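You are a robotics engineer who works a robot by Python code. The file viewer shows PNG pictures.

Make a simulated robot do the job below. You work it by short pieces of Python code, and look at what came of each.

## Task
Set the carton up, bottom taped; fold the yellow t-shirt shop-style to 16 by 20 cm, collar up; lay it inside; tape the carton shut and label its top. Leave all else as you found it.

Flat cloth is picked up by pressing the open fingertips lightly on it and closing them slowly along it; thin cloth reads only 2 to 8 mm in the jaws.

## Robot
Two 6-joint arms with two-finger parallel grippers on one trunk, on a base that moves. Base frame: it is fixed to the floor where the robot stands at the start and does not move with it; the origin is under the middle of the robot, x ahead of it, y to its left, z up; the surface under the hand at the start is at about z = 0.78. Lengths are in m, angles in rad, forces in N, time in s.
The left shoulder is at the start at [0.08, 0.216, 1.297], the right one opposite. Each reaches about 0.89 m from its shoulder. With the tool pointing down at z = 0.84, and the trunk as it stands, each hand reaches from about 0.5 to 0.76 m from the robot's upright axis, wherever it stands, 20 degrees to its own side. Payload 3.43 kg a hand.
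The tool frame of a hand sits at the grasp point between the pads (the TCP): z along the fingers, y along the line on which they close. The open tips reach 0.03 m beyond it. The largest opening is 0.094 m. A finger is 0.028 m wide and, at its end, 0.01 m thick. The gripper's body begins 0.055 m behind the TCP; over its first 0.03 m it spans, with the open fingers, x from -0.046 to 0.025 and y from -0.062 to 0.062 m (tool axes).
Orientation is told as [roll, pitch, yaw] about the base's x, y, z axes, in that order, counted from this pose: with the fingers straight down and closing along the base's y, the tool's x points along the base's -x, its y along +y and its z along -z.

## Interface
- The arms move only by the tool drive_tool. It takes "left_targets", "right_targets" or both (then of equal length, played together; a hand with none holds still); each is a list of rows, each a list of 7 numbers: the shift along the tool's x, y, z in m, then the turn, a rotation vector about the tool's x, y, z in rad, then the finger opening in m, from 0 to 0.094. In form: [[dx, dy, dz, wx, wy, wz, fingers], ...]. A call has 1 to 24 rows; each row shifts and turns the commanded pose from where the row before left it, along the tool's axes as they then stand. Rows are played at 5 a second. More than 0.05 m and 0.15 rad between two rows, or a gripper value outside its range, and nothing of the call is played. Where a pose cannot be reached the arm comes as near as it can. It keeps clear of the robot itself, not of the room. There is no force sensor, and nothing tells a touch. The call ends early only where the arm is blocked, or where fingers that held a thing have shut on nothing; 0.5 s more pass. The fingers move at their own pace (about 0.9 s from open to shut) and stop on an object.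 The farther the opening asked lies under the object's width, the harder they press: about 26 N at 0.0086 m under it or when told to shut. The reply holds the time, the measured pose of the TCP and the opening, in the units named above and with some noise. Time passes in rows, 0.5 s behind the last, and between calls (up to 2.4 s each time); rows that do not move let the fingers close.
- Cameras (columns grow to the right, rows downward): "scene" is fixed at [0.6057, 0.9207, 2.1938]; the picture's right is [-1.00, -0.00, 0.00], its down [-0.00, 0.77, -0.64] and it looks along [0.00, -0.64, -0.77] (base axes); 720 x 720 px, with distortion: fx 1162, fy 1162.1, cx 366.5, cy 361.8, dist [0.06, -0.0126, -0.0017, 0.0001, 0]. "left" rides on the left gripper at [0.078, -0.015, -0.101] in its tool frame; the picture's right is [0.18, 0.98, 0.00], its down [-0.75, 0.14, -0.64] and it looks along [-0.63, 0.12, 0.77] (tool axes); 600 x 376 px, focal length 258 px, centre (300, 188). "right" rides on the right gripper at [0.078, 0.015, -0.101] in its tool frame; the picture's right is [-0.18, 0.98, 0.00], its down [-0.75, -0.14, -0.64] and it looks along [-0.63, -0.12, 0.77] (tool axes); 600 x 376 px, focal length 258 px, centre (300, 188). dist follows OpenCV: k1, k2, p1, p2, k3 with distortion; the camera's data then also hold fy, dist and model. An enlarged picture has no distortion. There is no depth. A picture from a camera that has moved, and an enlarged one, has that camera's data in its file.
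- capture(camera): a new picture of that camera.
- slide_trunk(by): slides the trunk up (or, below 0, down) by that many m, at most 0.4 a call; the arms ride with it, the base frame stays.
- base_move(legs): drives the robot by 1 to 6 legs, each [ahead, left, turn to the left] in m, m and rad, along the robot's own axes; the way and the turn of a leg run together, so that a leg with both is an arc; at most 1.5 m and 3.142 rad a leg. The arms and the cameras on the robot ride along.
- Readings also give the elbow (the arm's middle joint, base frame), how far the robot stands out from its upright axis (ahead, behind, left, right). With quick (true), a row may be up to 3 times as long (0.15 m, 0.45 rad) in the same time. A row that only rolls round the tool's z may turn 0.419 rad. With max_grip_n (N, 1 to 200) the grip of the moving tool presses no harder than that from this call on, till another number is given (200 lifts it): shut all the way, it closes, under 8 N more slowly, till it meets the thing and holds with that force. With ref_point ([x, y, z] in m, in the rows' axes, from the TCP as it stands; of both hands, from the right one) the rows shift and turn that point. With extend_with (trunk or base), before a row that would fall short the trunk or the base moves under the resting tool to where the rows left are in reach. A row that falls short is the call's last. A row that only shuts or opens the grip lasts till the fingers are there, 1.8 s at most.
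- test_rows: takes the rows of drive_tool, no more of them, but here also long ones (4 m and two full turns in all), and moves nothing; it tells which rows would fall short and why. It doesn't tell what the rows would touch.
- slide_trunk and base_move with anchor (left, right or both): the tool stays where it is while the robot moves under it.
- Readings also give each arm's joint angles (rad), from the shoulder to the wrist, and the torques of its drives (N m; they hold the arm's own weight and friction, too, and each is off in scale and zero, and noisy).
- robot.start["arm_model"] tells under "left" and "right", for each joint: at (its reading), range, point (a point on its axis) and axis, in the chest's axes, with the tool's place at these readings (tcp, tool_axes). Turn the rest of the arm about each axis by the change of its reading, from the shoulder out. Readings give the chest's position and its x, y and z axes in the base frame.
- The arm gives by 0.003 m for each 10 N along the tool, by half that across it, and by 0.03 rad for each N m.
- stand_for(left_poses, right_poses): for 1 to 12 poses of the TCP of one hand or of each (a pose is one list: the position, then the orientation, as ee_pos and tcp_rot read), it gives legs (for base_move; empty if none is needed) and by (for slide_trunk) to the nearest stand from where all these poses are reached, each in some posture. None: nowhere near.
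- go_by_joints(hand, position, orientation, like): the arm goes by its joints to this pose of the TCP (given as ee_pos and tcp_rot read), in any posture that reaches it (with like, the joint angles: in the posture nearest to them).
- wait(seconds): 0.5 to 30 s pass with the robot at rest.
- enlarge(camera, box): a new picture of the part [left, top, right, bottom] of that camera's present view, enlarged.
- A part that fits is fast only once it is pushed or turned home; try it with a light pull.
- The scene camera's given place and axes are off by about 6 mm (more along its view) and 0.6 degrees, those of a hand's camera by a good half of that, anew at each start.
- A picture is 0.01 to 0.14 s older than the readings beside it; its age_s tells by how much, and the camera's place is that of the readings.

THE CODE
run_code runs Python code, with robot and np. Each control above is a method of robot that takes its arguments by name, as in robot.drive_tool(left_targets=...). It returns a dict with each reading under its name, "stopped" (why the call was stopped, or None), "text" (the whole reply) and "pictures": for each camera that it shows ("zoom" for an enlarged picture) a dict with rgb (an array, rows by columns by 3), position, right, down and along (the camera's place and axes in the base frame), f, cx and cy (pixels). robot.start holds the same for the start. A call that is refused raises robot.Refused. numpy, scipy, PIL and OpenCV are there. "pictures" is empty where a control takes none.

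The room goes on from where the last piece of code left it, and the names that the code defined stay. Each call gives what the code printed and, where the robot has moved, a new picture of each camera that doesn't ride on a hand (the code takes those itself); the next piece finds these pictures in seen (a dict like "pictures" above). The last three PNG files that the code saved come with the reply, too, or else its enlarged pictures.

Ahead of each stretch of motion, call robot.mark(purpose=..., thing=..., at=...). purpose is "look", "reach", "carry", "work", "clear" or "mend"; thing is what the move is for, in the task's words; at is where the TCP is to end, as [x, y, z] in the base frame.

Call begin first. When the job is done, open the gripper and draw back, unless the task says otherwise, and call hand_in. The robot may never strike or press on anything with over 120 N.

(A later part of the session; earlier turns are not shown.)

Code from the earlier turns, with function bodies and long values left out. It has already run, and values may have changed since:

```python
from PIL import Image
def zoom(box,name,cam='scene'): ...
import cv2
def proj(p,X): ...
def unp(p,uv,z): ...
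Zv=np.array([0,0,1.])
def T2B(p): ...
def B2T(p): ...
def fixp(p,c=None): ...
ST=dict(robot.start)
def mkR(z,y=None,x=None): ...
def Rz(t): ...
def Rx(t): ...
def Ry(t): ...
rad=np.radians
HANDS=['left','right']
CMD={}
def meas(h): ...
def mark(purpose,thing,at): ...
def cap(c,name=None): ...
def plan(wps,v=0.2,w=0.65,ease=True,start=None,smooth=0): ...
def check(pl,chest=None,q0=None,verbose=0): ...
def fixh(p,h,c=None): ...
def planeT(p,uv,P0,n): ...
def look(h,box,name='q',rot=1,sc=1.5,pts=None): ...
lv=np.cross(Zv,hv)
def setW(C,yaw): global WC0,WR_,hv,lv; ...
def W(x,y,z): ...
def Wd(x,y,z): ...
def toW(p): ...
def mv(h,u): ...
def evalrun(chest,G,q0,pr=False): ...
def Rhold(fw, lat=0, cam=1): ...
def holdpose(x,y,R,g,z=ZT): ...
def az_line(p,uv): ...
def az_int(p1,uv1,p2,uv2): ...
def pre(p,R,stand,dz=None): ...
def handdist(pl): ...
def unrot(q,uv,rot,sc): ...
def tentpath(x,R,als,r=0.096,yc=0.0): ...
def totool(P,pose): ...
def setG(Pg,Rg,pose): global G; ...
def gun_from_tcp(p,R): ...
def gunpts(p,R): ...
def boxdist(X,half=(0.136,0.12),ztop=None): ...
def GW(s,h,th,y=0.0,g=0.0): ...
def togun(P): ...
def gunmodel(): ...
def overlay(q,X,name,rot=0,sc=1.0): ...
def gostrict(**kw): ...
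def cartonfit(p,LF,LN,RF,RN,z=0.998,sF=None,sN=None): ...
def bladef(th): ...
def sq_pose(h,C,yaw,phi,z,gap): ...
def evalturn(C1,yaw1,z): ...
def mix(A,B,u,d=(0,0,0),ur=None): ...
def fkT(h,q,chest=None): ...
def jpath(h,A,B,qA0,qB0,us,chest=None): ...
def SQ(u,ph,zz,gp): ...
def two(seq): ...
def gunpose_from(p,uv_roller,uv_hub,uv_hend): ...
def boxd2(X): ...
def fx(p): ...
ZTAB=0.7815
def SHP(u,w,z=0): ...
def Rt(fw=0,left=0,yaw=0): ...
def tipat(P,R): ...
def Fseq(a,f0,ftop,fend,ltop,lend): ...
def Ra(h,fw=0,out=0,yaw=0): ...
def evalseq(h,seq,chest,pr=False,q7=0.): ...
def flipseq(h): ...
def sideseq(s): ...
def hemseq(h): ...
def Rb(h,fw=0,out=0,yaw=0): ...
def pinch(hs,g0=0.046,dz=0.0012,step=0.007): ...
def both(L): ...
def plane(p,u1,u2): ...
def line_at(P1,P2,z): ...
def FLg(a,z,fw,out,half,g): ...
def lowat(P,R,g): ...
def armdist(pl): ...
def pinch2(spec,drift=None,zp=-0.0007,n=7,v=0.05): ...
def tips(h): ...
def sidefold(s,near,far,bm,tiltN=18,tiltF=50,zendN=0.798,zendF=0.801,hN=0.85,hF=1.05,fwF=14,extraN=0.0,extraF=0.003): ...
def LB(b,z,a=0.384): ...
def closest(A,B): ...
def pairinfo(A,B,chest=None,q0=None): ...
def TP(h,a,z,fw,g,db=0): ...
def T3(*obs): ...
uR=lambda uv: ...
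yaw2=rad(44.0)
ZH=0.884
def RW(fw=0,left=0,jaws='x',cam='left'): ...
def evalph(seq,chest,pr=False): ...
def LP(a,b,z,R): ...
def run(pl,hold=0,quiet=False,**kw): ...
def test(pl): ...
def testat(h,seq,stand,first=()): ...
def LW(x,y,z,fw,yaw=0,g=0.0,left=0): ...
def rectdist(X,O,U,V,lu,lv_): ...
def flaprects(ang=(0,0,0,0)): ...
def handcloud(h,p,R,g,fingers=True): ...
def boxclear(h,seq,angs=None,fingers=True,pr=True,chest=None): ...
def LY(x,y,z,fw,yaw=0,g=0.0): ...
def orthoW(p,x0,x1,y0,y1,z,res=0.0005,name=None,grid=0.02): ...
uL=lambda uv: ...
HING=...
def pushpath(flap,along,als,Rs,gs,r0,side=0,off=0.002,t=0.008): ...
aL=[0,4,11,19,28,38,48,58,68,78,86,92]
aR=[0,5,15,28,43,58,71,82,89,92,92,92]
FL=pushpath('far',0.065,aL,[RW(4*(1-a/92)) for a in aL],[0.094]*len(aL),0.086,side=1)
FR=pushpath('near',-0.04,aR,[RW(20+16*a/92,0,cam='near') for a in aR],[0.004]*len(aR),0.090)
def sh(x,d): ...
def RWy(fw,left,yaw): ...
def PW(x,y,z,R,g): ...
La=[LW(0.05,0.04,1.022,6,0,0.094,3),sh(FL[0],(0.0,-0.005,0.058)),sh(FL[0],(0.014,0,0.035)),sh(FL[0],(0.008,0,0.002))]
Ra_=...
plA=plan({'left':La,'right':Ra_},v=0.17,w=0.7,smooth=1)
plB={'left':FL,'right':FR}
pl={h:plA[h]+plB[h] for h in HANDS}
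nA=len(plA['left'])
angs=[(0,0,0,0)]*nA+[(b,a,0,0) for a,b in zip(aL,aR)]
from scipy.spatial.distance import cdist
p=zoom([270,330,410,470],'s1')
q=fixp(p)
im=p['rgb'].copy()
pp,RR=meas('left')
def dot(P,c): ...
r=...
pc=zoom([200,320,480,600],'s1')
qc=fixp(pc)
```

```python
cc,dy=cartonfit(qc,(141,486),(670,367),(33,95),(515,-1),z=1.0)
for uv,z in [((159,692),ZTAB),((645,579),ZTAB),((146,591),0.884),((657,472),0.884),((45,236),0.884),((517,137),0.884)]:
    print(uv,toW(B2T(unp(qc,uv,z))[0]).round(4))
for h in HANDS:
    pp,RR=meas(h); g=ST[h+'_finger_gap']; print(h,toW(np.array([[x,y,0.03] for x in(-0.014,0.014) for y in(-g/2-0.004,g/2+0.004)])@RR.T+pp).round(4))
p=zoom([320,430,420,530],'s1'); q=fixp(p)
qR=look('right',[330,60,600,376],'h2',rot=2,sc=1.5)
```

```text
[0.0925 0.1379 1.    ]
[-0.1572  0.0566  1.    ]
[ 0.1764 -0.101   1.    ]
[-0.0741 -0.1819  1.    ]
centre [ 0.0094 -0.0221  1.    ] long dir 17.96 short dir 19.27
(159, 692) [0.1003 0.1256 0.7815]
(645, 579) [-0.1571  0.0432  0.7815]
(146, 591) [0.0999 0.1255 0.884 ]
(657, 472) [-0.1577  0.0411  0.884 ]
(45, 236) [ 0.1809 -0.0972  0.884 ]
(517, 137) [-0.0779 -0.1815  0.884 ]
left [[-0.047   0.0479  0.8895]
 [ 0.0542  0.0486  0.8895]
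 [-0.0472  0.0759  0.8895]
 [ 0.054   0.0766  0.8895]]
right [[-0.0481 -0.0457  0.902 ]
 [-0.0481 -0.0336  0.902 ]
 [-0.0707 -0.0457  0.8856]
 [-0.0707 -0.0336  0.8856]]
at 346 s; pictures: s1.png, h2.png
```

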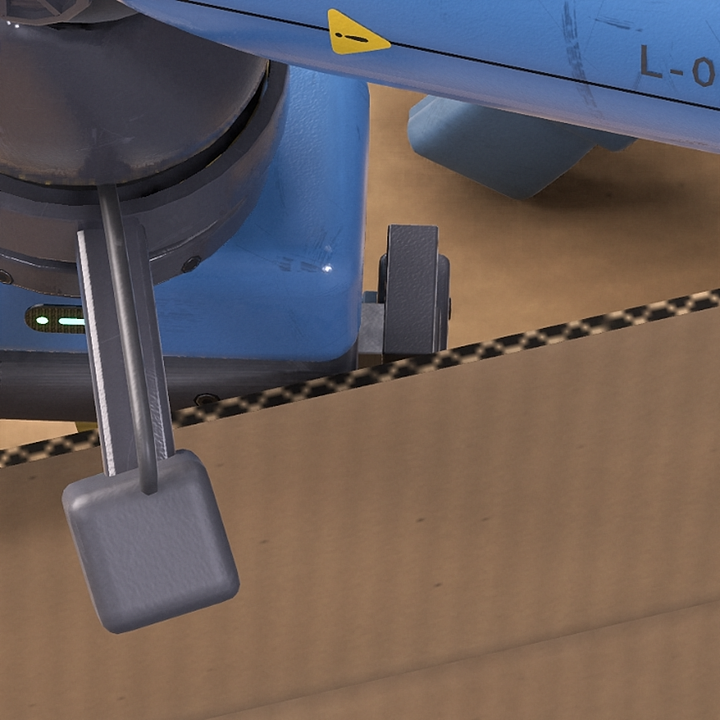

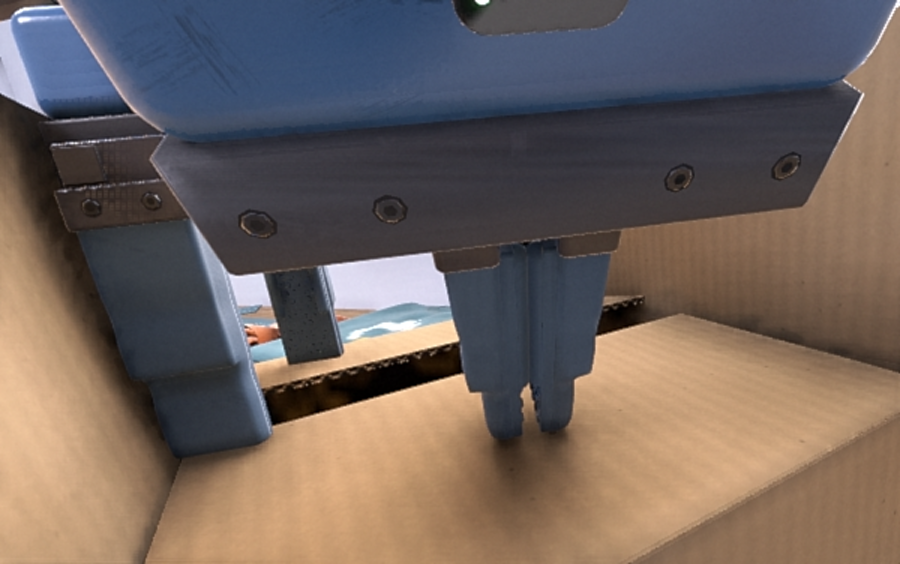

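```python
Wold=(WC0.copy(),yaw2); Cn=W(0.0113,-0.028,0); yn=yaw2+rad(18.1)
piv=W(0.054,0.062,0)
setW(Cn,yn)
Rpush=RWy(12,42,0)
def tipcontact(R,g,n,P):
    C=np.array([[x,y,0.03] for x in(-0.013,0.013) for y in(-g/2-0.008,g/2+0.008)])@R.T
    d=C@n; k=d<d.min()+0.003; return P-C[k].mean(0)+n*(C[k].mean(0)@n-d.min())
pc0=tipcontact(Rpush,0.004,-lv,W(-0.112,-0.1215,0.868))
print('now',toW(tips('right')).round(3),(WR_.T@CMD['right'][1]).round(2))
Rr=[PW(-0.085,0.005,0.925,RWy(32,6,-14),0.004),PW(-0.145,-0.045,0.935,RWy(24,12,-10),0.004),PW(-0.185,-0.115,0.92,RWy(17,26,-5),0.004),PW(-0.16,-0.165,0.89,RWy(13,39,0),0.004),(pc0-0.018*lv,Rpush,0.004),(pc0-0.004*lv,Rpush,0.004)]
pL,RL=CMD['left']; Lup=(pL+[0,0,0.0055],RL,0.094)
plA=plan({'left':[Lup]*len(Rr),'right':Rr},v=[0.15,0.18,0.18,0.17,0.14,0.08],w=0.7,smooth=1)
def rotabout(x,c,a): M=Rz(rad(a)); return (c+M@(x[0]-c),M@x[1],x[2])
Pu=[rotabout((pc0,Rpush,0.004),piv,-a) for a in(1,3.5,7,10.5,14,16.5,18)]
plB={'left':[Lup]*len(Pu),'right':Pu}
pl={h:plA[h]+plB[h] for h in HANDS}
c=check(pl,verbose=0); print(armdist(pl)); r=test(pl)
boxclear('right',plA['right'],[(91,91,-5,0)]*len(plA['right']));
```

```text
now [-0.071  0.011  0.891] [[-0.77  0.31  0.56]
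 [ 0.25  0.95 -0.18]
 [-0.59  0.   -0.81]]
check left rows 20 ikerr 0.0000 margin 0.52 dq 0.01 handzmin 0.8849 armzmin 0.993 q [-0.53  0.51  0.98  0.   -1.49 -1.31]
check right rows 20 ikerr 0.0001 margin 0.16 dq 0.25 handzmin 0.8507 armzmin 0.928 q [ 0.61 -0.28  1.67  0.75 -1.51 -0.51]
[0.038 0.044 0.065 0.094 0.128 0.164 0.197 0.225 0.241 0.243 0.236 0.228 0.219 0.213 0.209 0.202 0.196 0.19  0.186 0.184]
TEST right hand would fall short: row 7, 8, 9 (row 7: the arm would meet the robot's body; short by 0.033 m and 0.105 rad; another posture of the arm reaches the last pose; with extend_with the robot looks for a place from which the rows are in reach)
   0 [-0.075  0.008  0.901] hand 0.010 near arm 0.102 left e0.000 m0.69
   1 [-0.083  0.005  0.914] hand 0.022 near arm 0.131 right e0.000 m0.61
   2 [-0.098 -0.006  0.925] hand 0.032 near arm 0.123 right e0.000 m0.54
   3 [-0.122 -0.026  0.931] hand 0.018 right arm 0.125 right e0.000 m0.48
   4 [-0.145 -0.051  0.932] hand 0.016 right arm 0.127 right e0.000 m0.45
   5 [-0.164 -0.078  0.928] hand 0.023 right arm 0.129 right e0.000 m0.49
   6 [-0.175 -0.106  0.92 ] hand 0.028 right arm 0.135 right e0.000 m0.33
   7 [-0.175 -0.131  0.909] hand 0.028 right arm 0.145 right e0.000 m0.21
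   8 [-0.163 -0.15   0.896] hand 0.029 right arm 0.146 right e0.000 m0.16
   9 [-0.146 -0.157  0.883] hand 0.030 right arm 0.138 right e0.000 m0.17
   10 [-0.126 -0.151  0.871] hand 0.025 rightwall arm 0.125 right e0.000 m0.22
   11 [-0.114 -0.142  0.863] hand 0.016 rightwall arm 0.113 right e0.000 m0.26
   12 [-0.111 -0.133  0.861] hand 0.007 rightwall arm 0.106 right e0.000 m0.28
at 346 s; pictures: scene
```

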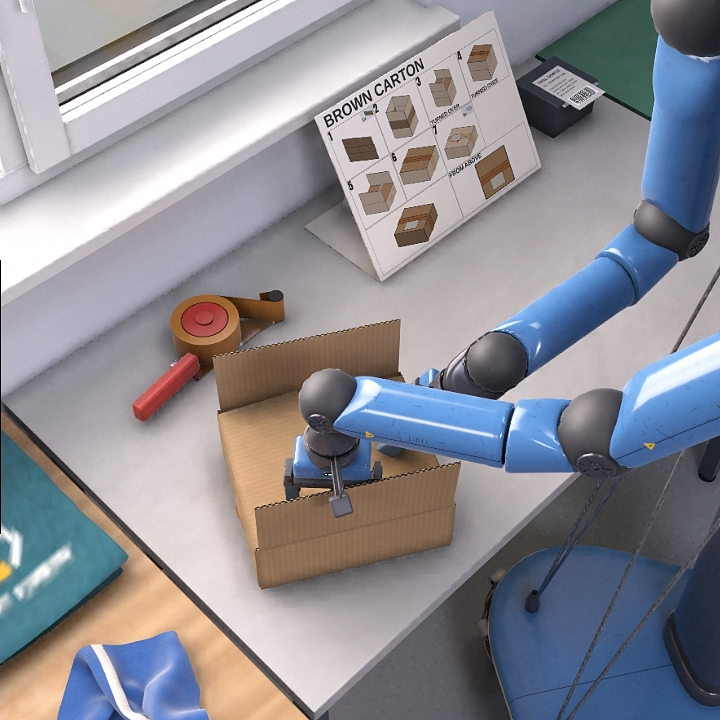

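```python
Rpush=RWy(0,42,0); pc0=tipcontact(Rpush,0.004,-lv,W(-0.108,-0.1215,0.868))
Rr=[PW(-0.085,0.005,0.925,RWy(29,4,-14),0.004),PW(-0.14,-0.045,0.945,RWy(16,8,-10),0.004),PW(-0.175,-0.112,0.94,RWy(4,18,-5),0.004),PW(-0.15,-0.165,0.905,RWy(0,34,0),0.004),(pc0-0.02*lv+[0,0,0.004],Rpush,0.004),(pc0-0.004*lv,Rpush,0.004)]
plA=plan({'left':[Lup]*len(Rr),'right':Rr},v=[0.15,0.18,0.18,0.17,0.14,0.08],w=0.7,smooth=1)
Pu=[rotabout((pc0,Rpush,0.004),piv,-a) for a in(1,3.5,7,10.5,14,16.5,18)]
plB={'left':[Lup]*len(Pu),'right':Pu}
pl={h:plA[h]+plB[h] for h in HANDS}
c=check({'right':pl['right']},verbose=2); print(armdist(pl)); r=test(pl)
boxclear('right',plA['right'],[(91,91,-5,0)]*len(plA['right']));
```

```text
right 0 [0.418 0.394 0.927] q [-0.42 -0.28  1.87 -0.35 -1.11  0.75] e0.000 elb [ 0.31 -0.01  1.13] wr [0.34 0.31 1.1 ]
   right 2 [0.429 0.364 0.955] q [-0.16 -0.33  2.04  0.04 -1.26  0.32] e0.000 elb [ 0.29 -0.02  1.13] wr [0.4  0.28 1.14]
   right 4 [0.455 0.307 0.971] q [ 0.12 -0.31  2.12  0.21 -1.59  0.  ] e0.000 elb [ 0.27 -0.    1.13] wr [0.46 0.25 1.17]
   right 6 [0.501 0.262 0.963] q [ 0.44 -0.18  1.98  0.34 -1.88 -0.32] e0.000 elb [0.29 0.04 1.12] wr [0.55 0.22 1.16]
   right 8 [0.551 0.257 0.933] q [ 0.62  0.02  1.61  0.48 -1.96 -0.55] e0.000 elb [0.36 0.07 1.12] wr [0.65 0.2  1.11]
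   right 10 [0.566 0.285 0.898] q [ 0.61  0.16  1.28  0.57 -1.87 -0.61] e0.000 elb [0.4  0.09 1.13] wr [0.68 0.22 1.05]
   right 12 [0.556 0.303 0.884] q [ 0.57  0.18  1.19  0.6  -1.8  -0.6 ] e0.000 elb [0.41 0.1  1.13] wr [0.68 0.24 1.04]
   right 14 [0.537 0.298 0.884] q [ 0.57  0.1   1.3   0.62 -1.79 -0.54] e0.000 elb [0.38 0.09 1.13] wr [0.65 0.23 1.04]
   right 16 [0.503 0.288 0.884] q [ 0.58 -0.04  1.46  0.66 -1.74 -0.43] e0.000 elb [0.34 0.07 1.12] wr [0.61 0.2  1.04]
   right 18 [0.474 0.283 0.884] q [ 0.57 -0.16  1.57  0.69 -1.67 -0.34] e0.000 elb [0.3  0.05 1.12] wr [0.57 0.19 1.04]
   right 19 [0.467 0.282 0.884] q [ 0.56 -0.18  1.6   0.7  -1.64 -0.32] e0.000 elb [0.29 0.04 1.12] wr [0.56 0.18 1.04]
check right rows 20 ikerr 0.0001 margin 0.05 dq 0.23 handzmin 0.8533 armzmin 0.930 q [ 0.56 -0.18  1.6   0.7  -1.64 -0.32]
[0.037 0.04  0.059 0.086 0.116 0.149 0.179 0.208 0.23  0.236 0.232 0.225 0.216 0.21  0.206 0.199 0.192 0.186 0.182 0.179]
TEST every row is in reach
   0 [-0.075  0.008  0.902] hand 0.010 near arm 0.102 left e0.000 m0.69
   1 [-0.084  0.004  0.915] hand 0.024 near arm 0.134 right e0.000 m0.60
   2 [-0.1   -0.009  0.929] hand 0.037 near arm 0.130 right e0.000 m0.52
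   3 [-0.122 -0.031  0.938] hand 0.023 right arm 0.132 right e0.000 m0.47
   4 [-0.144 -0.057  0.942] hand 0.025 right arm 0.132 right e0.000 m0.42
   5 [-0.16  -0.086  0.941] hand 0.020 right arm 0.130 right e0.000 m0.26
   6 [-0.168 -0.114  0.935] hand 0.021 right arm 0.130 right e0.000 m0.13
   7 [-0.163 -0.138  0.923] hand 0.018 right arm 0.131 right e0.000 m0.07
   8 [-0.151 -0.154  0.907] hand 0.027 right arm 0.129 right e0.000 m0.05
   9 [-0.135 -0.158  0.891] hand 0.031 right arm 0.122 right e0.000 m0.09
   10 [-0.119 -0.151  0.875] hand 0.025 rightwall arm 0.112 right e0.000 m0.14
   11 [-0.11  -0.141  0.865] hand 0.015 rightwall arm 0.103 right e0.000 m0.18
   12 [-0.108 -0.133  0.861] hand 0.007 rightwall arm 0.096 right e0.000 m0.20
at 346 s; pictures: scene
```

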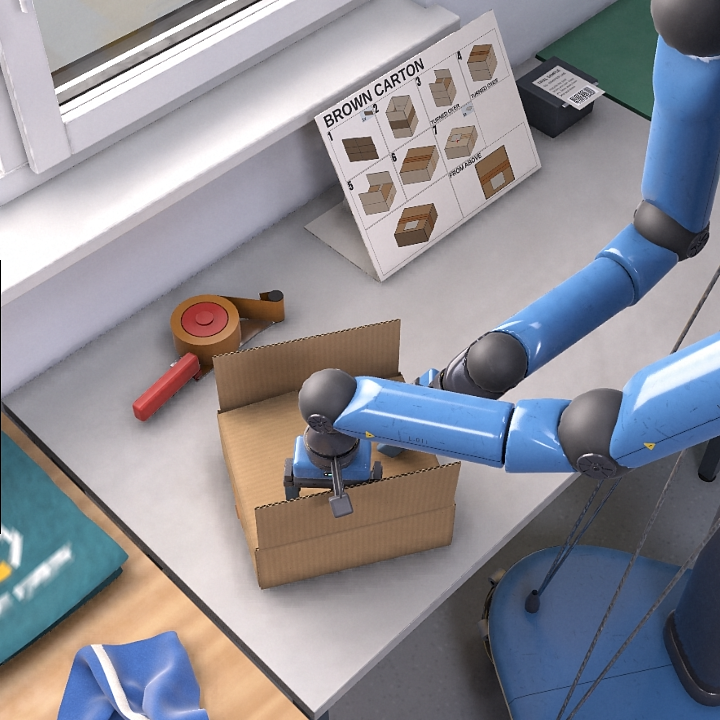

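```python
mark('mend','carton: turn it back square',Pu[-1][0])
r=run(plA)
pa=zoom([200,300,500,600],'s0')
if not r['stopped']: r=run(plB)
setW(Wold[0],Wold[1])
pc=zoom([200,320,480,600],'s1'); qc=fixp(pc)
```

```text
left p [0.4001 0.5308 0.9207] err mm [0.4 1.1 1.9] rot err [0.004 0.001 0.003] gap 0.0938 q [-0.53  0.51  0.98 -0.   -1.49 -1.31] tau [-0.19 19.65  5.19 -0.21  0.16 -0.02]
right p [0.5557 0.3025 0.8846] err mm [-0.4 -0.1  1. ] rot err [-0.001 -0.002  0.002] gap 0.004 q [ 0.57  0.18  1.2   0.6  -1.81 -0.6 ] tau [-0.59 10.78  4.42  0.27 -0.68 -0.14]
t 349.2 chest [0.089  0.0963 1.4848] yaw 59.6 stopped None
left p [0.3991 0.5315 0.9206] err mm [-0.7  1.8  1.8] rot err [ 0.003 -0.    -0.002] gap 0.0938 q [-0.53  0.51  0.98 -0.   -1.49 -1.32] tau [-1.81 19.77  5.83  0.26  0.25  0.05]
right p [0.4667 0.2825 0.8844] err mm [-0.1  0.3  0.8] rot err [-0.001 -0.004  0.004] gap 0.0038 q [ 0.56 -0.18  1.6   0.7  -1.65 -0.32] tau [-1.32  3.67  4.01  0.49 -0.65 -0.22]
t 351.0 chest [0.0885 0.0966 1.4848] yaw 59.6 stopped None
at 351 s; pictures: scene, s0.png, s1.png
```

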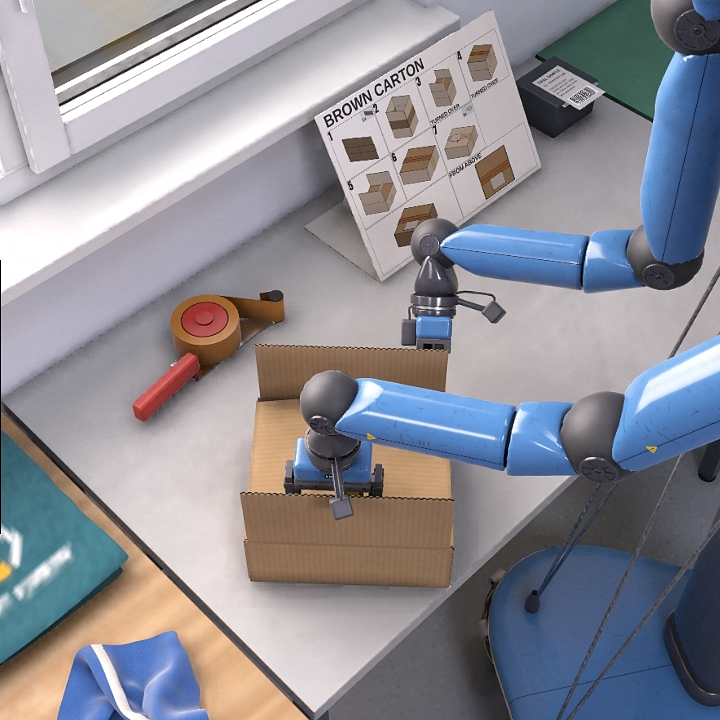

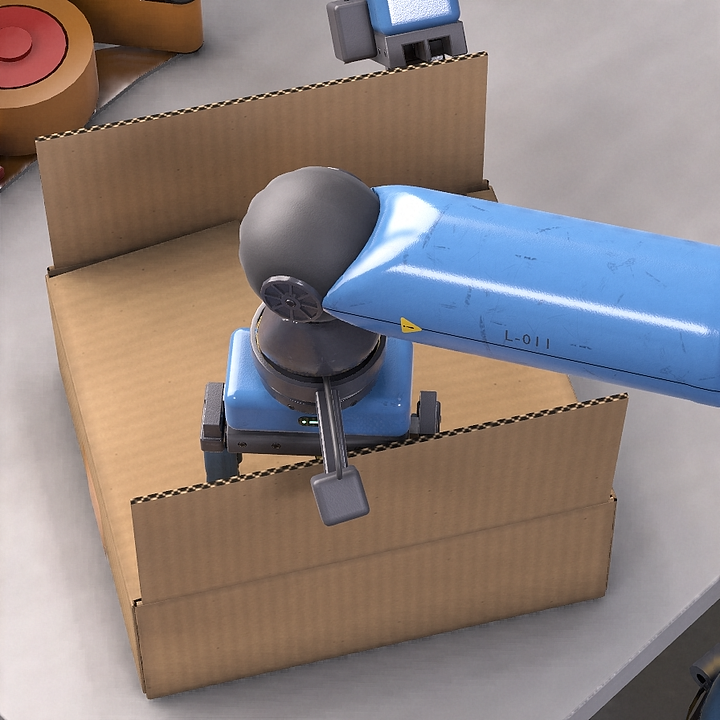

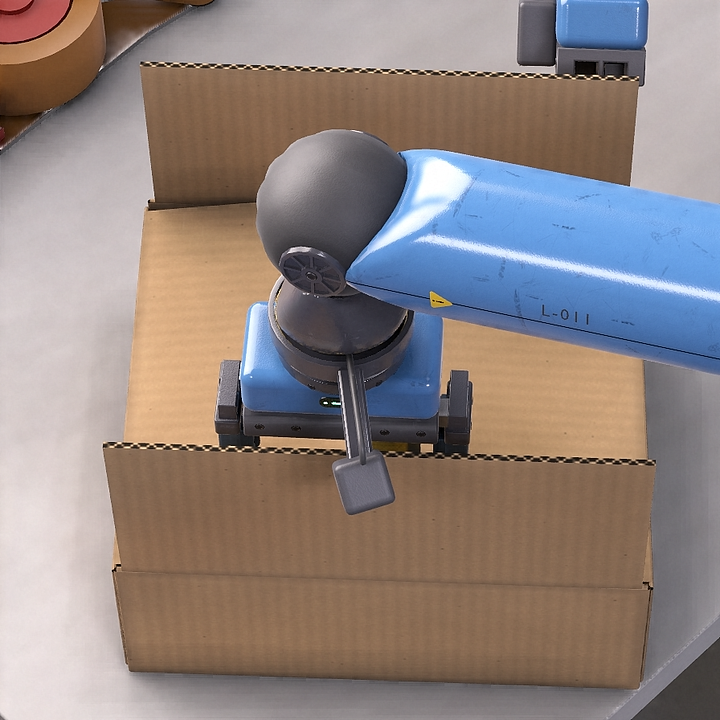

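```python
cartonfit(qc,(104,445),(656,463),(141,64),(638,79),z=1.0)
for uv,z in [((130,670),ZTAB),((641,688),ZTAB),((114,568),0.884),((652,587),0.884),((149,203),0.884)]:
    print(uv,toW(B2T(unp(qc,uv,z))[0]).round(4))
p=zoom([240,370,330,460],'s1'); q=fixp(p)
p2=zoom([400,440,480,600],'s2'); q2=fixp(p2)
qR=fixh(cap('right'),'right')
```

```text
[0.1127 0.1157 1.    ]
[-0.1504  0.1126  1.    ]
[ 0.1222 -0.1254  1.    ]
[-0.1407 -0.1282  1.    ]
centre [-0.0141 -0.0063  1.    ] long dir 0.64 short dir 2.28
(130, 670) [0.1172 0.1132 0.7815]
(641, 688) [-0.1552  0.1103  0.7815]
(114, 568) [0.1176 0.1129 0.884 ]
(652, 587) [-0.1552  0.1103  0.884 ]
(149, 203) [ 0.1259 -0.1233  0.884 ]
at 351 s; pictures: s1.png, s2.png, right.png
```

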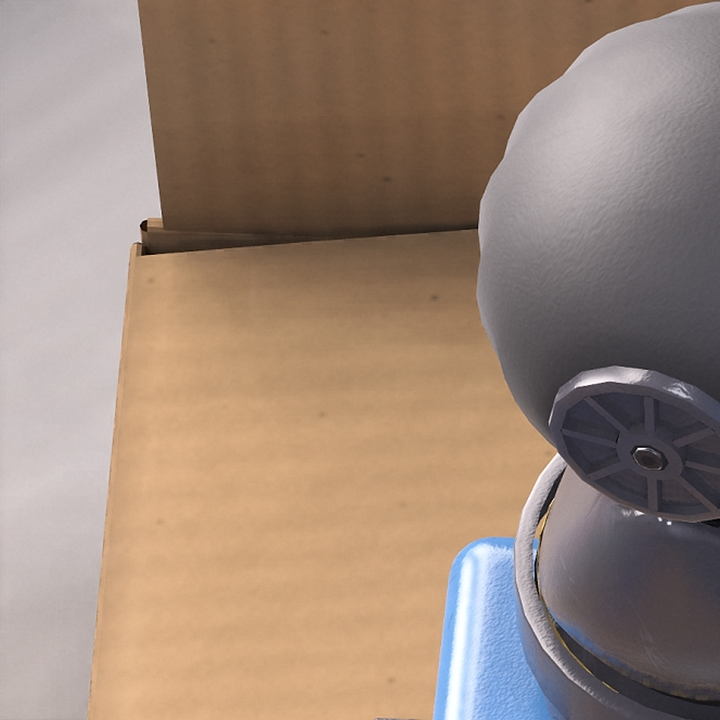

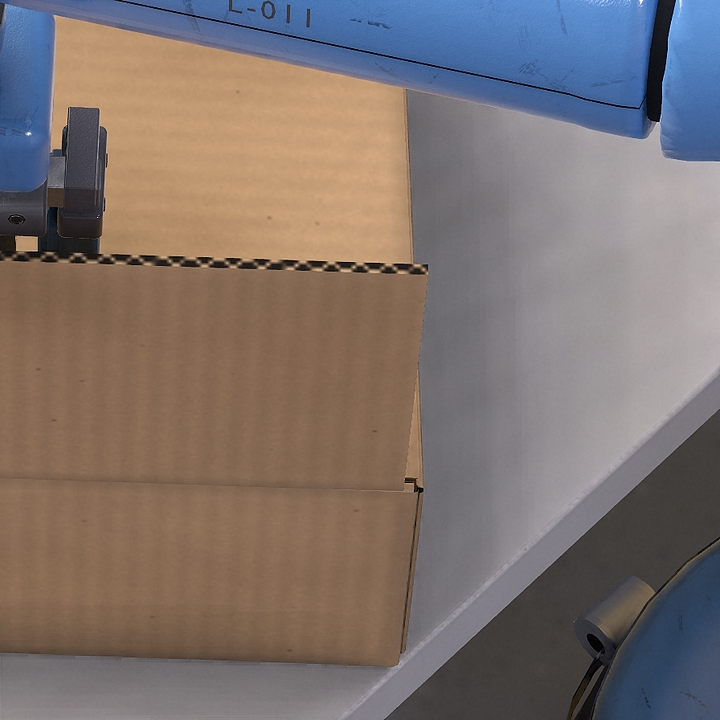

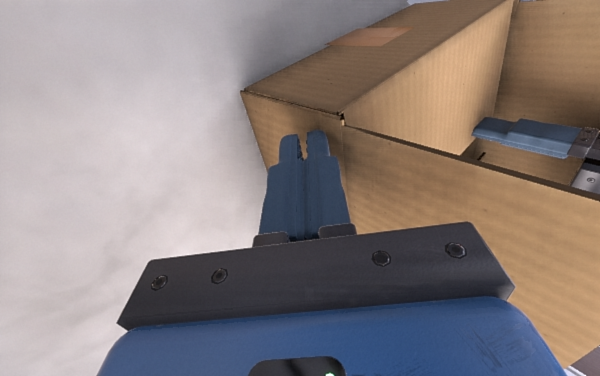

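```python
setW(W(-0.0148,-0.0065,0),yaw2+rad(0.65)); yaw2=yaw2+rad(0.65); print(WC0)
for uv in[(140,255),(300,242),(478,229)]: print(uv,toW(np.ravel(planeT(q,uv,W(0,-0.114,0),lv))).round(4))
for uv in[(163,228),(148,220),(300,232)]: print(uv,toW(np.ravel(planeT(q,uv,W(0,-0.117,0),lv))).round(4))
for h in HANDS:
    pp,RR=meas(h); g=ST[h+'_finger_gap']; print(h,toW(np.array([[x,y,0.03] for x in(-0.014,0.014) for y in(-g/2-0.004,g/2+0.004)])@RR.T+pp).round(4))
for uv,z in [((114,568),0.884),((652,587),0.884),((149,203),0.884),((104,445),1.0),((656,463),1.0),((141,64),1.0),((638,79),1.0)]:
    print(uv,toW(B2T(unp(qc,uv,z))[0]).round(4))
qR=look('right',[320,60,600,220],'h2',rot=0,sc=1.5)
```

```text
[0.4377 0.4669 0.    ]
(140, 255) [ 0.1399 -0.114   0.8825]
(300, 242) [ 0.1108 -0.114   0.8877]
(478, 229) [ 0.0786 -0.114   0.893 ]
(163, 228) [ 0.1357 -0.117   0.8867]
(148, 220) [ 0.1383 -0.117   0.8889]
(300, 232) [ 0.1111 -0.117   0.8867]
left [[-0.0331  0.0598  0.8905]
 [ 0.0687  0.0585  0.8907]
 [-0.0328  0.0878  0.8905]
 [ 0.069   0.0865  0.8907]]
right [[-0.0948 -0.1361  0.8581]
 [-0.0948 -0.1273  0.866 ]
 [-0.1228 -0.1359  0.8581]
 [-0.1228 -0.1271  0.866 ]]
(114, 568) [0.1337 0.1179 0.884 ]
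(652, 587) [-0.1391  0.1184  0.884 ]
(149, 203) [ 0.1394 -0.1184  0.884 ]
(104, 445) [0.1289 0.1207 1.    ]
(656, 463) [-0.1343  0.1207  1.    ]
(141, 64) [ 0.1356 -0.1204  1.    ]
(638, 79) [-0.1273 -0.1202  1.    ]
at 351 s; pictures: h2.png
```

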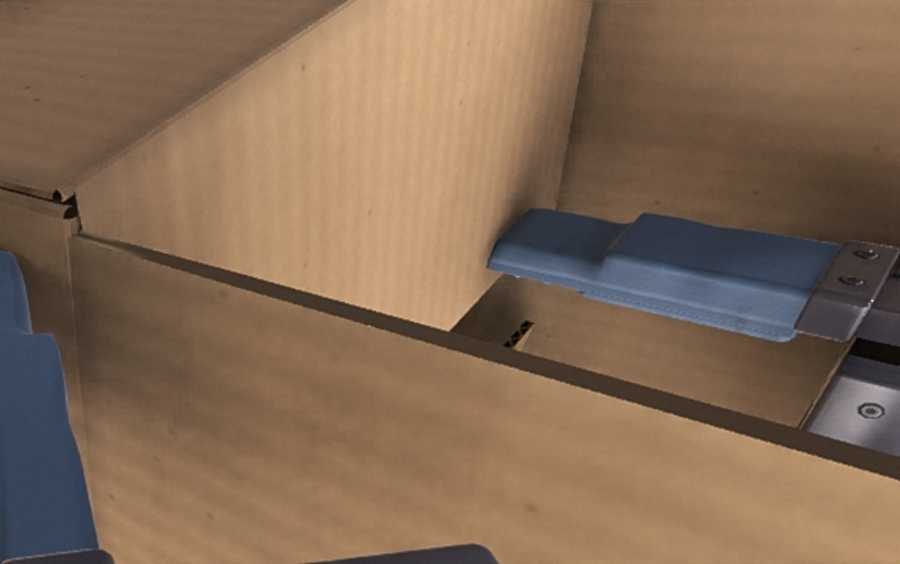

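```python
HING['left']=(np.array([0,0.1185,0.8865]),np.array([0,-1.,0])); HING['right']=(np.array([0,-0.1185,0.8865]),np.array([0,1.,0]))
aR=[0,4,11,20,31,43,55,67,78,86,91]
Rr_=RWy(12,40,0)
FR=pushpath('right',0.045,aR,[Rr_]*len(aR),[0.004]*len(aR),0.092)
A=CMD['right']+(0.004,)
Rr=[sh(A,(0.008,-0.016,0.012)),mix(A,FR[0],0.55,(*(-0.026*lv[:2]),0.005)),sh(FR[0],(-0.008,-0.016,0.0)),sh(FR[0],(0,-0.007,0))]
pL,RL=CMD['left']; Ld=(np.array([pL[0],pL[1],0.8772+0.03]),RL,0.094); L0=(pL,RL,0.094)
plA=plan({'left':[mix(L0,Ld,0.15),mix(L0,Ld,0.7),Ld,Ld],'right':Rr},v=[0.12,0.18,0.18,0.1],w=0.7,smooth=1)
plB={'left':[Ld]*len(FR),'right':FR}; pl={h:plA[h]+plB[h] for h in HANDS}
c=check(pl); print(armdist(pl)); r=test(pl)
nA=len(plA['right'])
boxclear('right',plA['right'],[(90,90,-1,-1)]*nA); boxclear('right',FR,[(90,90,-1,a) for a in aR],fingers=False)
print('left hand to right flap',[round(rectdist(toW(handcloud('left',*Ld)),*flaprects((90,90,0,a))['right']).min(),3) for a in aR])
print('hands',[round(cdist(handcloud('left',*Ld),handcloud('right',*b)).min(),3) for b in FR])
```

```text
right r [0.092, np.float64(0.087), np.float64(0.087), np.float64(0.087), np.float64(0.087), np.float64(0.087), np.float64(0.067), np.float64(0.067), np.float64(0.067), np.float64(0.067), np.float64(0.067)]
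check left rows 19 ikerr 0.0000 margin 0.52 dq 0.01 handzmin 0.8772 armzmin 0.985 q [-0.53  0.52  0.92  0.   -1.44 -1.31]
check right rows 19 ikerr 0.0001 margin 0.29 dq 0.05 handzmin 0.8613 armzmin 0.938 q [ 0.23  0.09  1.43  0.71 -1.35 -0.15]
[0.186 0.187 0.18  0.175 0.171 0.168 0.159 0.152 0.145 0.139 0.129 0.115 0.1   0.085 0.075 0.072 0.074 0.079 0.082]
TEST every row is in reach
   0 [-0.102 -0.14   0.869] hand 0.014 rightwall arm 0.122 right e0.000 m0.33
   1 [-0.086 -0.147  0.883] hand 0.021 right arm 0.128 right e0.000 m0.30
   2 [-0.062 -0.152  0.9  ] hand 0.025 right arm 0.134 right e0.000 m0.29
   3 [-0.036 -0.154  0.918] hand 0.027 right arm 0.138 right e0.000 m0.29
   4 [-0.01  -0.152  0.936] hand 0.025 right arm 0.142 right e0.000 m0.29
   5 [ 0.015 -0.148  0.954] hand 0.020 right arm 0.144 right e0.000 m0.30
   6 [ 0.035 -0.142  0.966] hand 0.014 right arm 0.143 right e0.000 m0.32
   7 [ 0.045 -0.135  0.97 ] hand 0.007 right arm 0.142 right e0.000 m0.33
   0 [ 0.045 -0.128  0.97 ] hand 0.062 right arm 0.140 right e0.000 m0.34
   1 [ 0.045 -0.122  0.969] hand 0.063 right arm 0.144 right e0.000 m0.35
   2 [ 0.045 -0.112  0.968] hand 0.067 right arm 0.150 right e0.000 m0.37
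   3 [ 0.045 -0.098  0.965] hand 0.071 right arm 0.160 right e0.000 m0.40
   4 [ 0.045 -0.083  0.958] hand 0.077 right arm 0.173 right e0.000 m0.44
   5 [ 0.045 -0.069  0.948] hand 0.083 right arm 0.187 right e0.000 m0.49
   6 [ 0.045 -0.057  0.935] hand 0.082 right arm 0.190 right e0.000 m0.54
   7 [ 0.045 -0.05   0.923] hand 0.069 right arm 0.183 right e0.000 m0.58
   8 [ 0.045 -0.046  0.911] hand 0.056 right arm 0.170 right e0.000 m0.62
   9 [ 0.045 -0.044  0.902] hand 0.048 right arm 0.161 right e0.000 m0.64
   10 [ 0.045 -0.044  0.896] hand 0.042 right arm 0.155 right e0.000 m0.66
left hand to right flap [np.float64(0.143), np.float64(0.135), np.float64(0.121), np.float64(0.103), np.float64(0.083), np.float64(0.064), np.float64(0.049), np.float64(0.048), np.float64(0.061), np.float64(0.058), np.float64(0.058)]
hands [np.float64(0.146), np.float64(0.14), np.float64(0.13), np.float64(0.116), np.float64(0.102), np.float64(0.087), np.float64(0.078), np.float64(0.075), np.float64(0.077), np.float64(0.079), np.float64(0.081)]
at 351 s; pictures: scene
```

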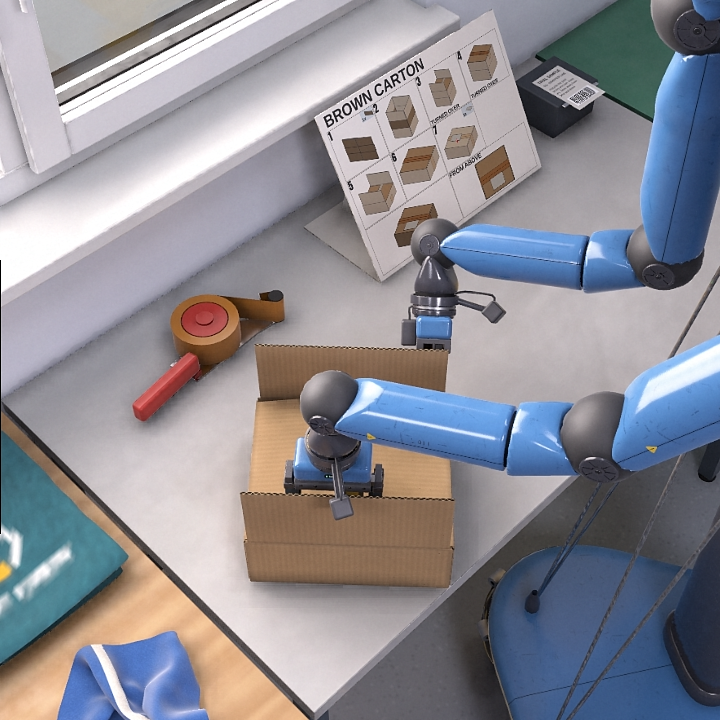

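```python
mark('reach','carton: right long top flap',FR[0][0])
r=run(plA)
p=zoom([240,370,330,460],'s1'); q=fixp(p)
qR=fixh(cap('right'),'right')
```

```text
left p [0.3992 0.5312 0.9098] err mm [-0.6  1.5  2.6] rot err [ 0.003 -0.     0.   ] gap 0.0932 q [-0.53  0.52  0.94 -0.   -1.45 -1.31] tau [-0.85 19.84  4.95  0.02  0.26  0.01]
right p [0.5741 0.3865 0.9931] err mm [-0.7  1.2  1.1] rot err [0.002 0.003 0.   ] gap 0.004 q [ 0.46  0.1   1.65  0.73 -1.68 -0.18] tau [-0.47 10.34  5.03  0.4  -0.06 -0.15]
t 353.0 chest [0.0887 0.0967 1.4848] yaw 59.6 stopped None
at 353 s; pictures: scene, s1.png, right.png
```

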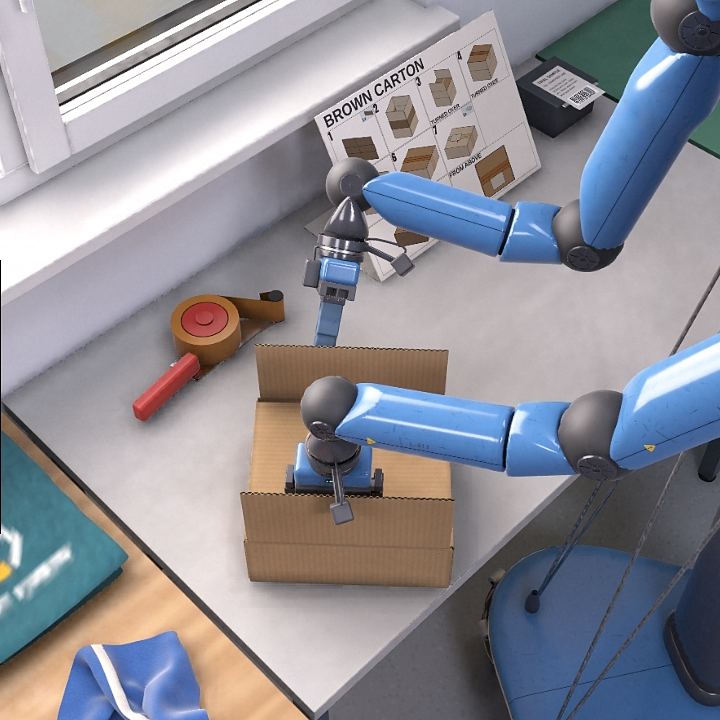

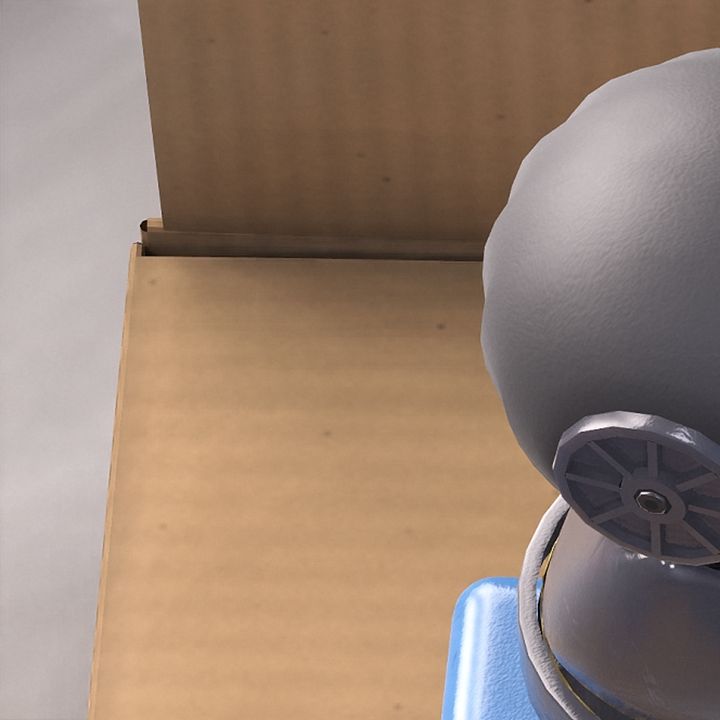

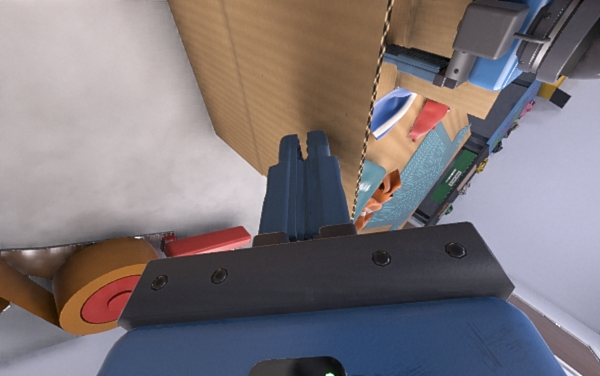

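```python
mark('work','carton: fold the right long top flap',FR[-1][0])
r=run(plB)
pc=zoom([200,320,480,600],'s1'); qc=fixp(pc)
qR=fixh(cap('right'),'right')
```

```text
left p [0.3991 0.5314 0.9099] err mm [-0.7  1.7  2.7] rot err [ 0.005 -0.002  0.001] gap 0.0936 q [-0.53  0.52  0.94 -0.   -1.45 -1.31] tau [-0.53 18.74  5.72  0.01  0.01  0.04]
right p [0.51   0.4512 0.922 ] err mm [-0.8  1.   3.2] rot err [0.006 0.001 0.   ] gap 0.0032 q [ 0.23  0.09  1.44  0.72 -1.35 -0.15] tau [-1.11  9.15  3.8  -0.28 -0.05 -0.05]
t 355.5 chest [0.0882 0.0965 1.4848] yaw 59.6 stopped None
at 356 s; pictures: scene, s1.png, right.png
```

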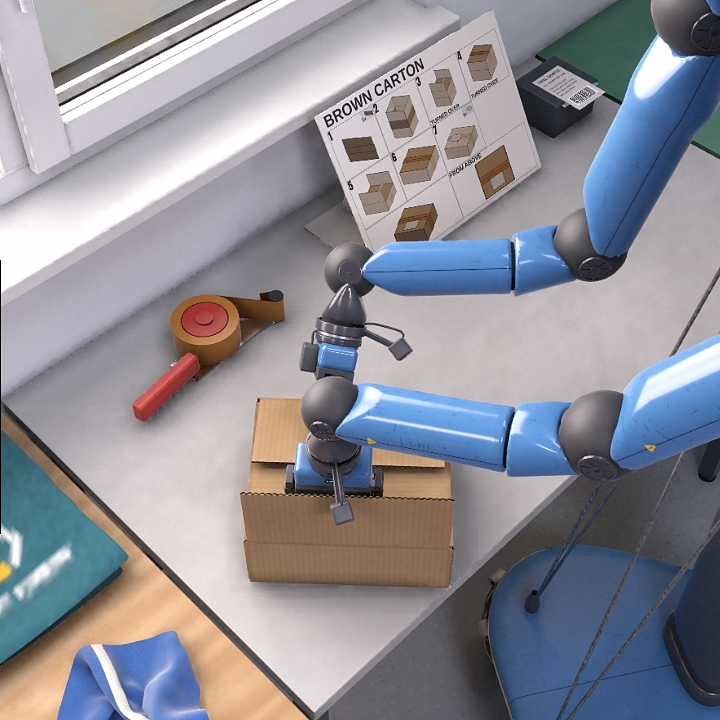

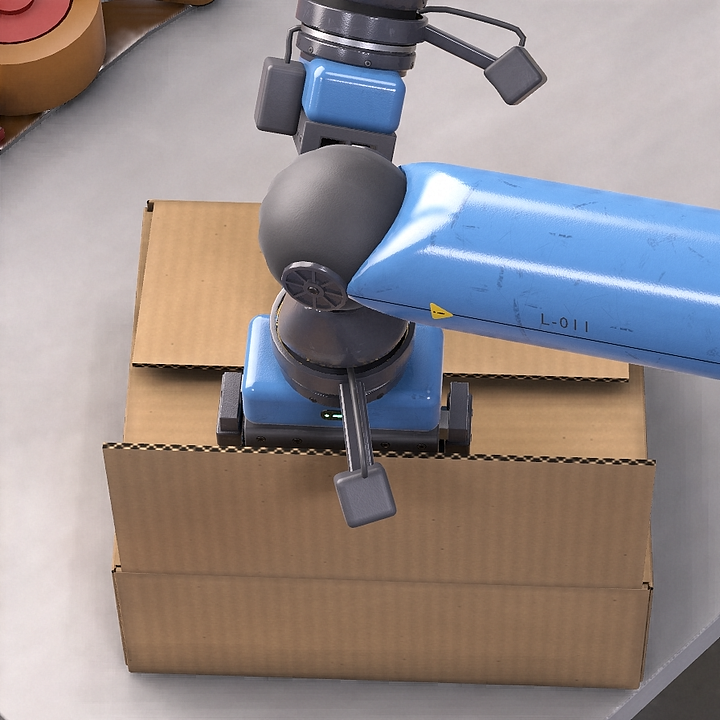

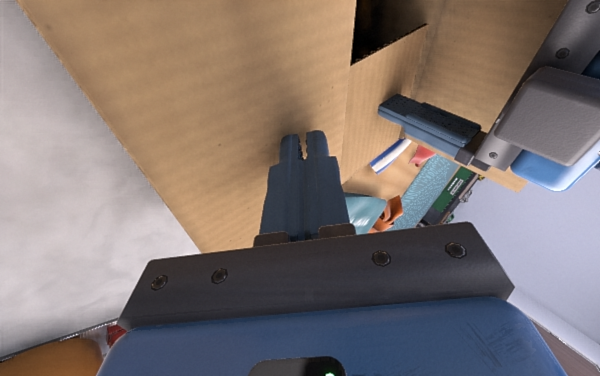

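```python
for uv in[(133,364),(629,380)]: print([toW(B2T(unp(qc,uv,z))[0]).round(4) for z in(0.888,0.892)])
aL=[0.5,4,11,20,31,43,55,67,78,86,90]
RsL=[RWy(28+14*a/90,0,0) for a in aL]; gs=[0.094 if a<25 else 0.094-(0.039)*(a-20)/70 for a in aL]
FL=pushpath('left',0.0,aL,RsL,gs,0.091,side=1)
FL[-1]=(holdpose(-0.009,0,RsL[-1],0.055,0.885),RsL[-1],0.055)
print([toW(x[0]+0.03*x[1][:,2]).round(3) for x in FL])
Ll=[PW(0.018,0.068,0.92,RWy(1,0,-89),0.094),PW(0.015,0.052,0.975,RWy(8,0,-72),0.094),PW(0.008,0.055,1.03,RWy(18,0,-42),0.094),sh(FL[0],(0,0.006,0.058)),sh(FL[0],(0,0.014,0.032)),sh(FL[0],(0,0.008,0.002))]
Ll[3]=(Ll[3][0],RWy(26,0,-10),0.094)
Rh=CMD['right']+(0.004,)
plA=plan({'left':Ll},v=[0.13,0.17,0.17,0.17,0.15,0.12],w=0.7,smooth=1); plB={'left':FL}
pl={'left':plA['left']+FL}; pl['right']=[Rh]*len(pl['left'])
c=check(pl); print(armdist(pl)); r=test({'left':pl['left']})
nA=len(plA['left']); boxclear('left',plA['left'],[(90,90,-1,90)]*nA); boxclear('left',FL,[(90,90,a,90) for a in aL],fingers=False)
print('hands',[round(cdist(handcloud('left',*a),handcloud('right',*Rh)).min(),3) for a in pl['left']])
```

```text
[array([ 0.1365, -0.0057,  0.888 ]), array([ 0.1359, -0.0029,  0.892 ])]
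[array([-0.1278, -0.0057,  0.888 ]), array([-0.1276, -0.0028,  0.892 ])]
left r [0.091, 0.091, 0.091, 0.091, 0.091, 0.091, 0.091, 0.091, 0.091, 0.091, 0.091]
[array([-0.   ,  0.073,  0.984]), array([-0.   ,  0.067,  0.984]), array([-0.   ,  0.056,  0.983]), array([0.   , 0.042, 0.979]), array([0.   , 0.029, 0.973]), array([0.   , 0.017, 0.962]), array([-0.   ,  0.008,  0.948]), array([-0.   ,  0.002,  0.932]), array([ 0.   , -0.001,  0.916]), array([ 0.   , -0.001,  0.903]), array([0.001, 0.   , 0.894])]
check left rows 27 ikerr 0.0001 margin 0.30 dq 0.14 handzmin 0.8850 armzmin 0.963 q [-0.83  0.12  1.38 -0.47 -0.91  0.75]
check right rows 27 ikerr 0.0000 margin 0.66 dq 0.01 handzmin 0.8859 armzmin 0.966 q [ 0.23  0.09  1.42  0.71 -1.35 -0.15]
[0.086 0.081 0.084 0.086 0.087 0.078 0.073 0.072 0.074 0.078 0.083 0.089 0.094 0.09  0.086 0.083 0.075 0.069 0.059 0.045 0.033 0.022 0.019 0.024 0.016 0.019
 0.018]
TEST every row is in reach
   0 [0.017 0.07  0.893] hand 0.009 near arm 0.089 left e0.000 m0.51
   1 [0.017 0.067 0.914] hand 0.027 left arm 0.110 left e0.000 m0.44
   2 [0.017 0.062 0.938] hand 0.036 left arm 0.126 left e0.000 m0.39
   3 [0.016 0.057 0.961] hand 0.035 left arm 0.136 left e0.000 m0.35
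   4 [0.014 0.053 0.979] hand 0.033 left arm 0.144 left e0.000 m0.33
   5 [0.013 0.053 0.994] hand 0.029 left arm 0.150 left e0.000 m0.31
   6 [0.011 0.053 1.008] hand 0.028 left arm 0.156 left e0.000 m0.31
   7 [0.009 0.055 1.02 ] hand 0.033 left arm 0.162 left e0.000 m0.30
   8 [0.007 0.058 1.029] hand 0.038 left arm 0.167 left e0.000 m0.31
   9 [0.005 0.062 1.034] hand 0.038 left arm 0.168 left e0.000 m0.32
   10 [0.003 0.068 1.036] hand 0.037 left arm 0.170 left e0.000 m0.34
   11 [0.001 0.074 1.038] hand 0.037 left arm 0.171 left e0.000 m0.37
   12 [-0.     0.08   1.034] hand 0.031 left arm 0.169 left e0.000 m0.41
   13 [-0.     0.083  1.019] hand 0.015 left arm 0.159 left e0.000 m0.49
   14 [-0.     0.083  1.   ] hand 0.010 left arm 0.146 left e0.000 m0.55
   15 [0.    0.081 0.986] hand 0.007 left arm 0.136 left e0.000 m0.59
   0 [-0.     0.073  0.984] hand 0.047 left arm 0.135 left e0.000 m0.59
   1 [-0.     0.067  0.984] hand 0.047 left arm 0.135 left e0.000 m0.60
   2 [-0.     0.056  0.983] hand 0.047 left arm 0.134 left e0.000 m0.63
   3 [0.    0.042 0.979] hand 0.046 left arm 0.135 left e0.000 m0.66
   4 [0.    0.029 0.973] hand 0.045 left arm 0.136 left e0.000 m0.71
   5 [0.    0.017 0.962] hand 0.041 left arm 0.137 left e0.000 m0.78
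   6 [-0.     0.008  0.948] hand 0.039 left arm 0.138 left e0.000 m0.85
   7 [-0.     0.002  0.932] hand 0.039 left arm 0.139 left e0.000 m0.93
   8 [ 0.    -0.001  0.916] hand 0.040 left arm 0.140 left e0.000 m1.00
   9 [ 0.    -0.001  0.903] hand 0.041 left arm 0.141 left e0.000 m1.04
   10 [0.001 0.    0.894] hand 0.038 near arm 0.138 near e0.000 m1.04
hands [np.float64(0.08), np.float64(0.078), np.float64(0.077), np.float64(0.082), np.float64(0.083), np.float64(0.075), np.float64(0.07), np.float64(0.069), np.float64(0.071), np.float64(0.075), np.float64(0.08), np.float64(0.087), np.float64(0.091), np.float64(0.088), np.float64(0.085), np.float64(0.08), np.float64(0.072), np.float64(0.066), np.float64(0.056), np.float64(0.041), np.float64(0.031), np.float64(0.019), np.float64(0.016), np.float64(0.022), np.float64(0.017), np.float64(0.018), np.float64(0.019)]
at 356 s; pictures: scene
```

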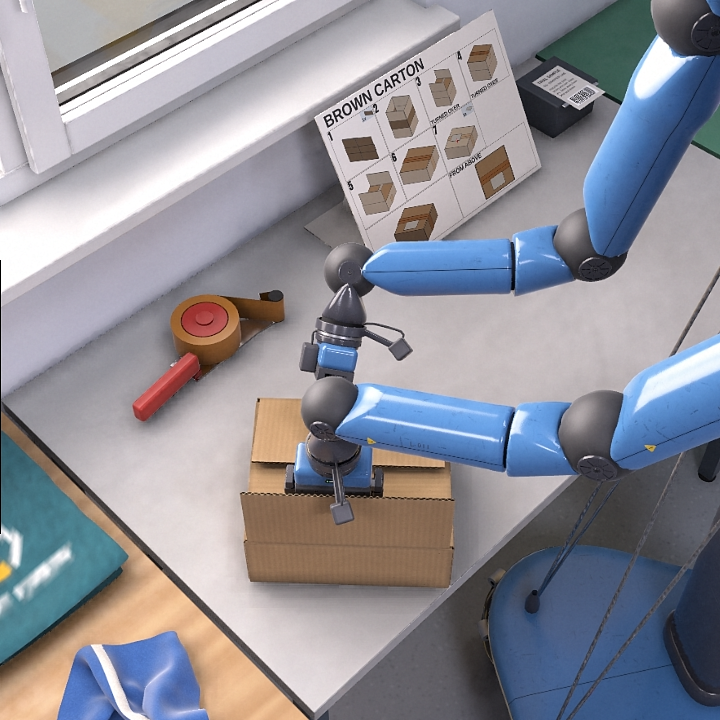

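```python
FL=[sh(x,(-0.011,-0.001,0)) for x in FL]
Ll=[PW(0.018,0.068,0.92,RWy(1,0,-89),0.094),PW(0.013,0.052,0.975,RWy(8,0,-72),0.094),PW(0.002,0.055,1.03,RWy(18,0,-42),0.094),sh(FL[0],(0,0.007,0.058)),sh(FL[0],(0,0.016,0.032)),sh(FL[0],(0,0.009,0.002))]
Ll[3]=(Ll[3][0],RWy(26,0,-10),0.094)
plA=plan({'left':Ll},v=[0.13,0.17,0.17,0.17,0.15,0.12],w=0.7,smooth=1); plB={'left':FL}
c=check({'left':plA['left']+FL}); assert c['left'][1]<0.002
mark('reach','carton: left long top flap',FL[0][0])
r=run(plA)
pc=zoom([200,320,480,600],'s1'); qc=fixp(pc)
qL=fixh(cap('left'),'left'); qR=look('right',[280,0,520,200],'h2',rot=0,sc=1.4)
```

```text
check left rows 27 ikerr 0.0001 margin 0.29 dq 0.14 handzmin 0.8850 armzmin 0.963 q [-0.85  0.09  1.41 -0.48 -0.92  0.77]
left p [0.362  0.5079 1.0115] err mm [-1.1  1.2 -0.6] rot err [-0.001 -0.003  0.001] gap 0.094 q [-0.6   0.1   1.79 -0.16 -1.42  0.33] tau [-0.54 13.43  8.17 -0.1   0.45 -0.04]
right p [0.51   0.4513 0.9217] err mm [-0.8  1.   2.9] rot err [0.004 0.002 0.   ] gap 0.0032 q [ 0.23  0.09  1.44  0.72 -1.35 -0.15] tau [-0.59  9.    3.69 -0.24 -0.1  -0.22]
t 359.1 chest [0.0887 0.0968 1.4848] yaw 59.6 stopped None
at 359 s; pictures: scene, s1.png, left.png, h2.png
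```

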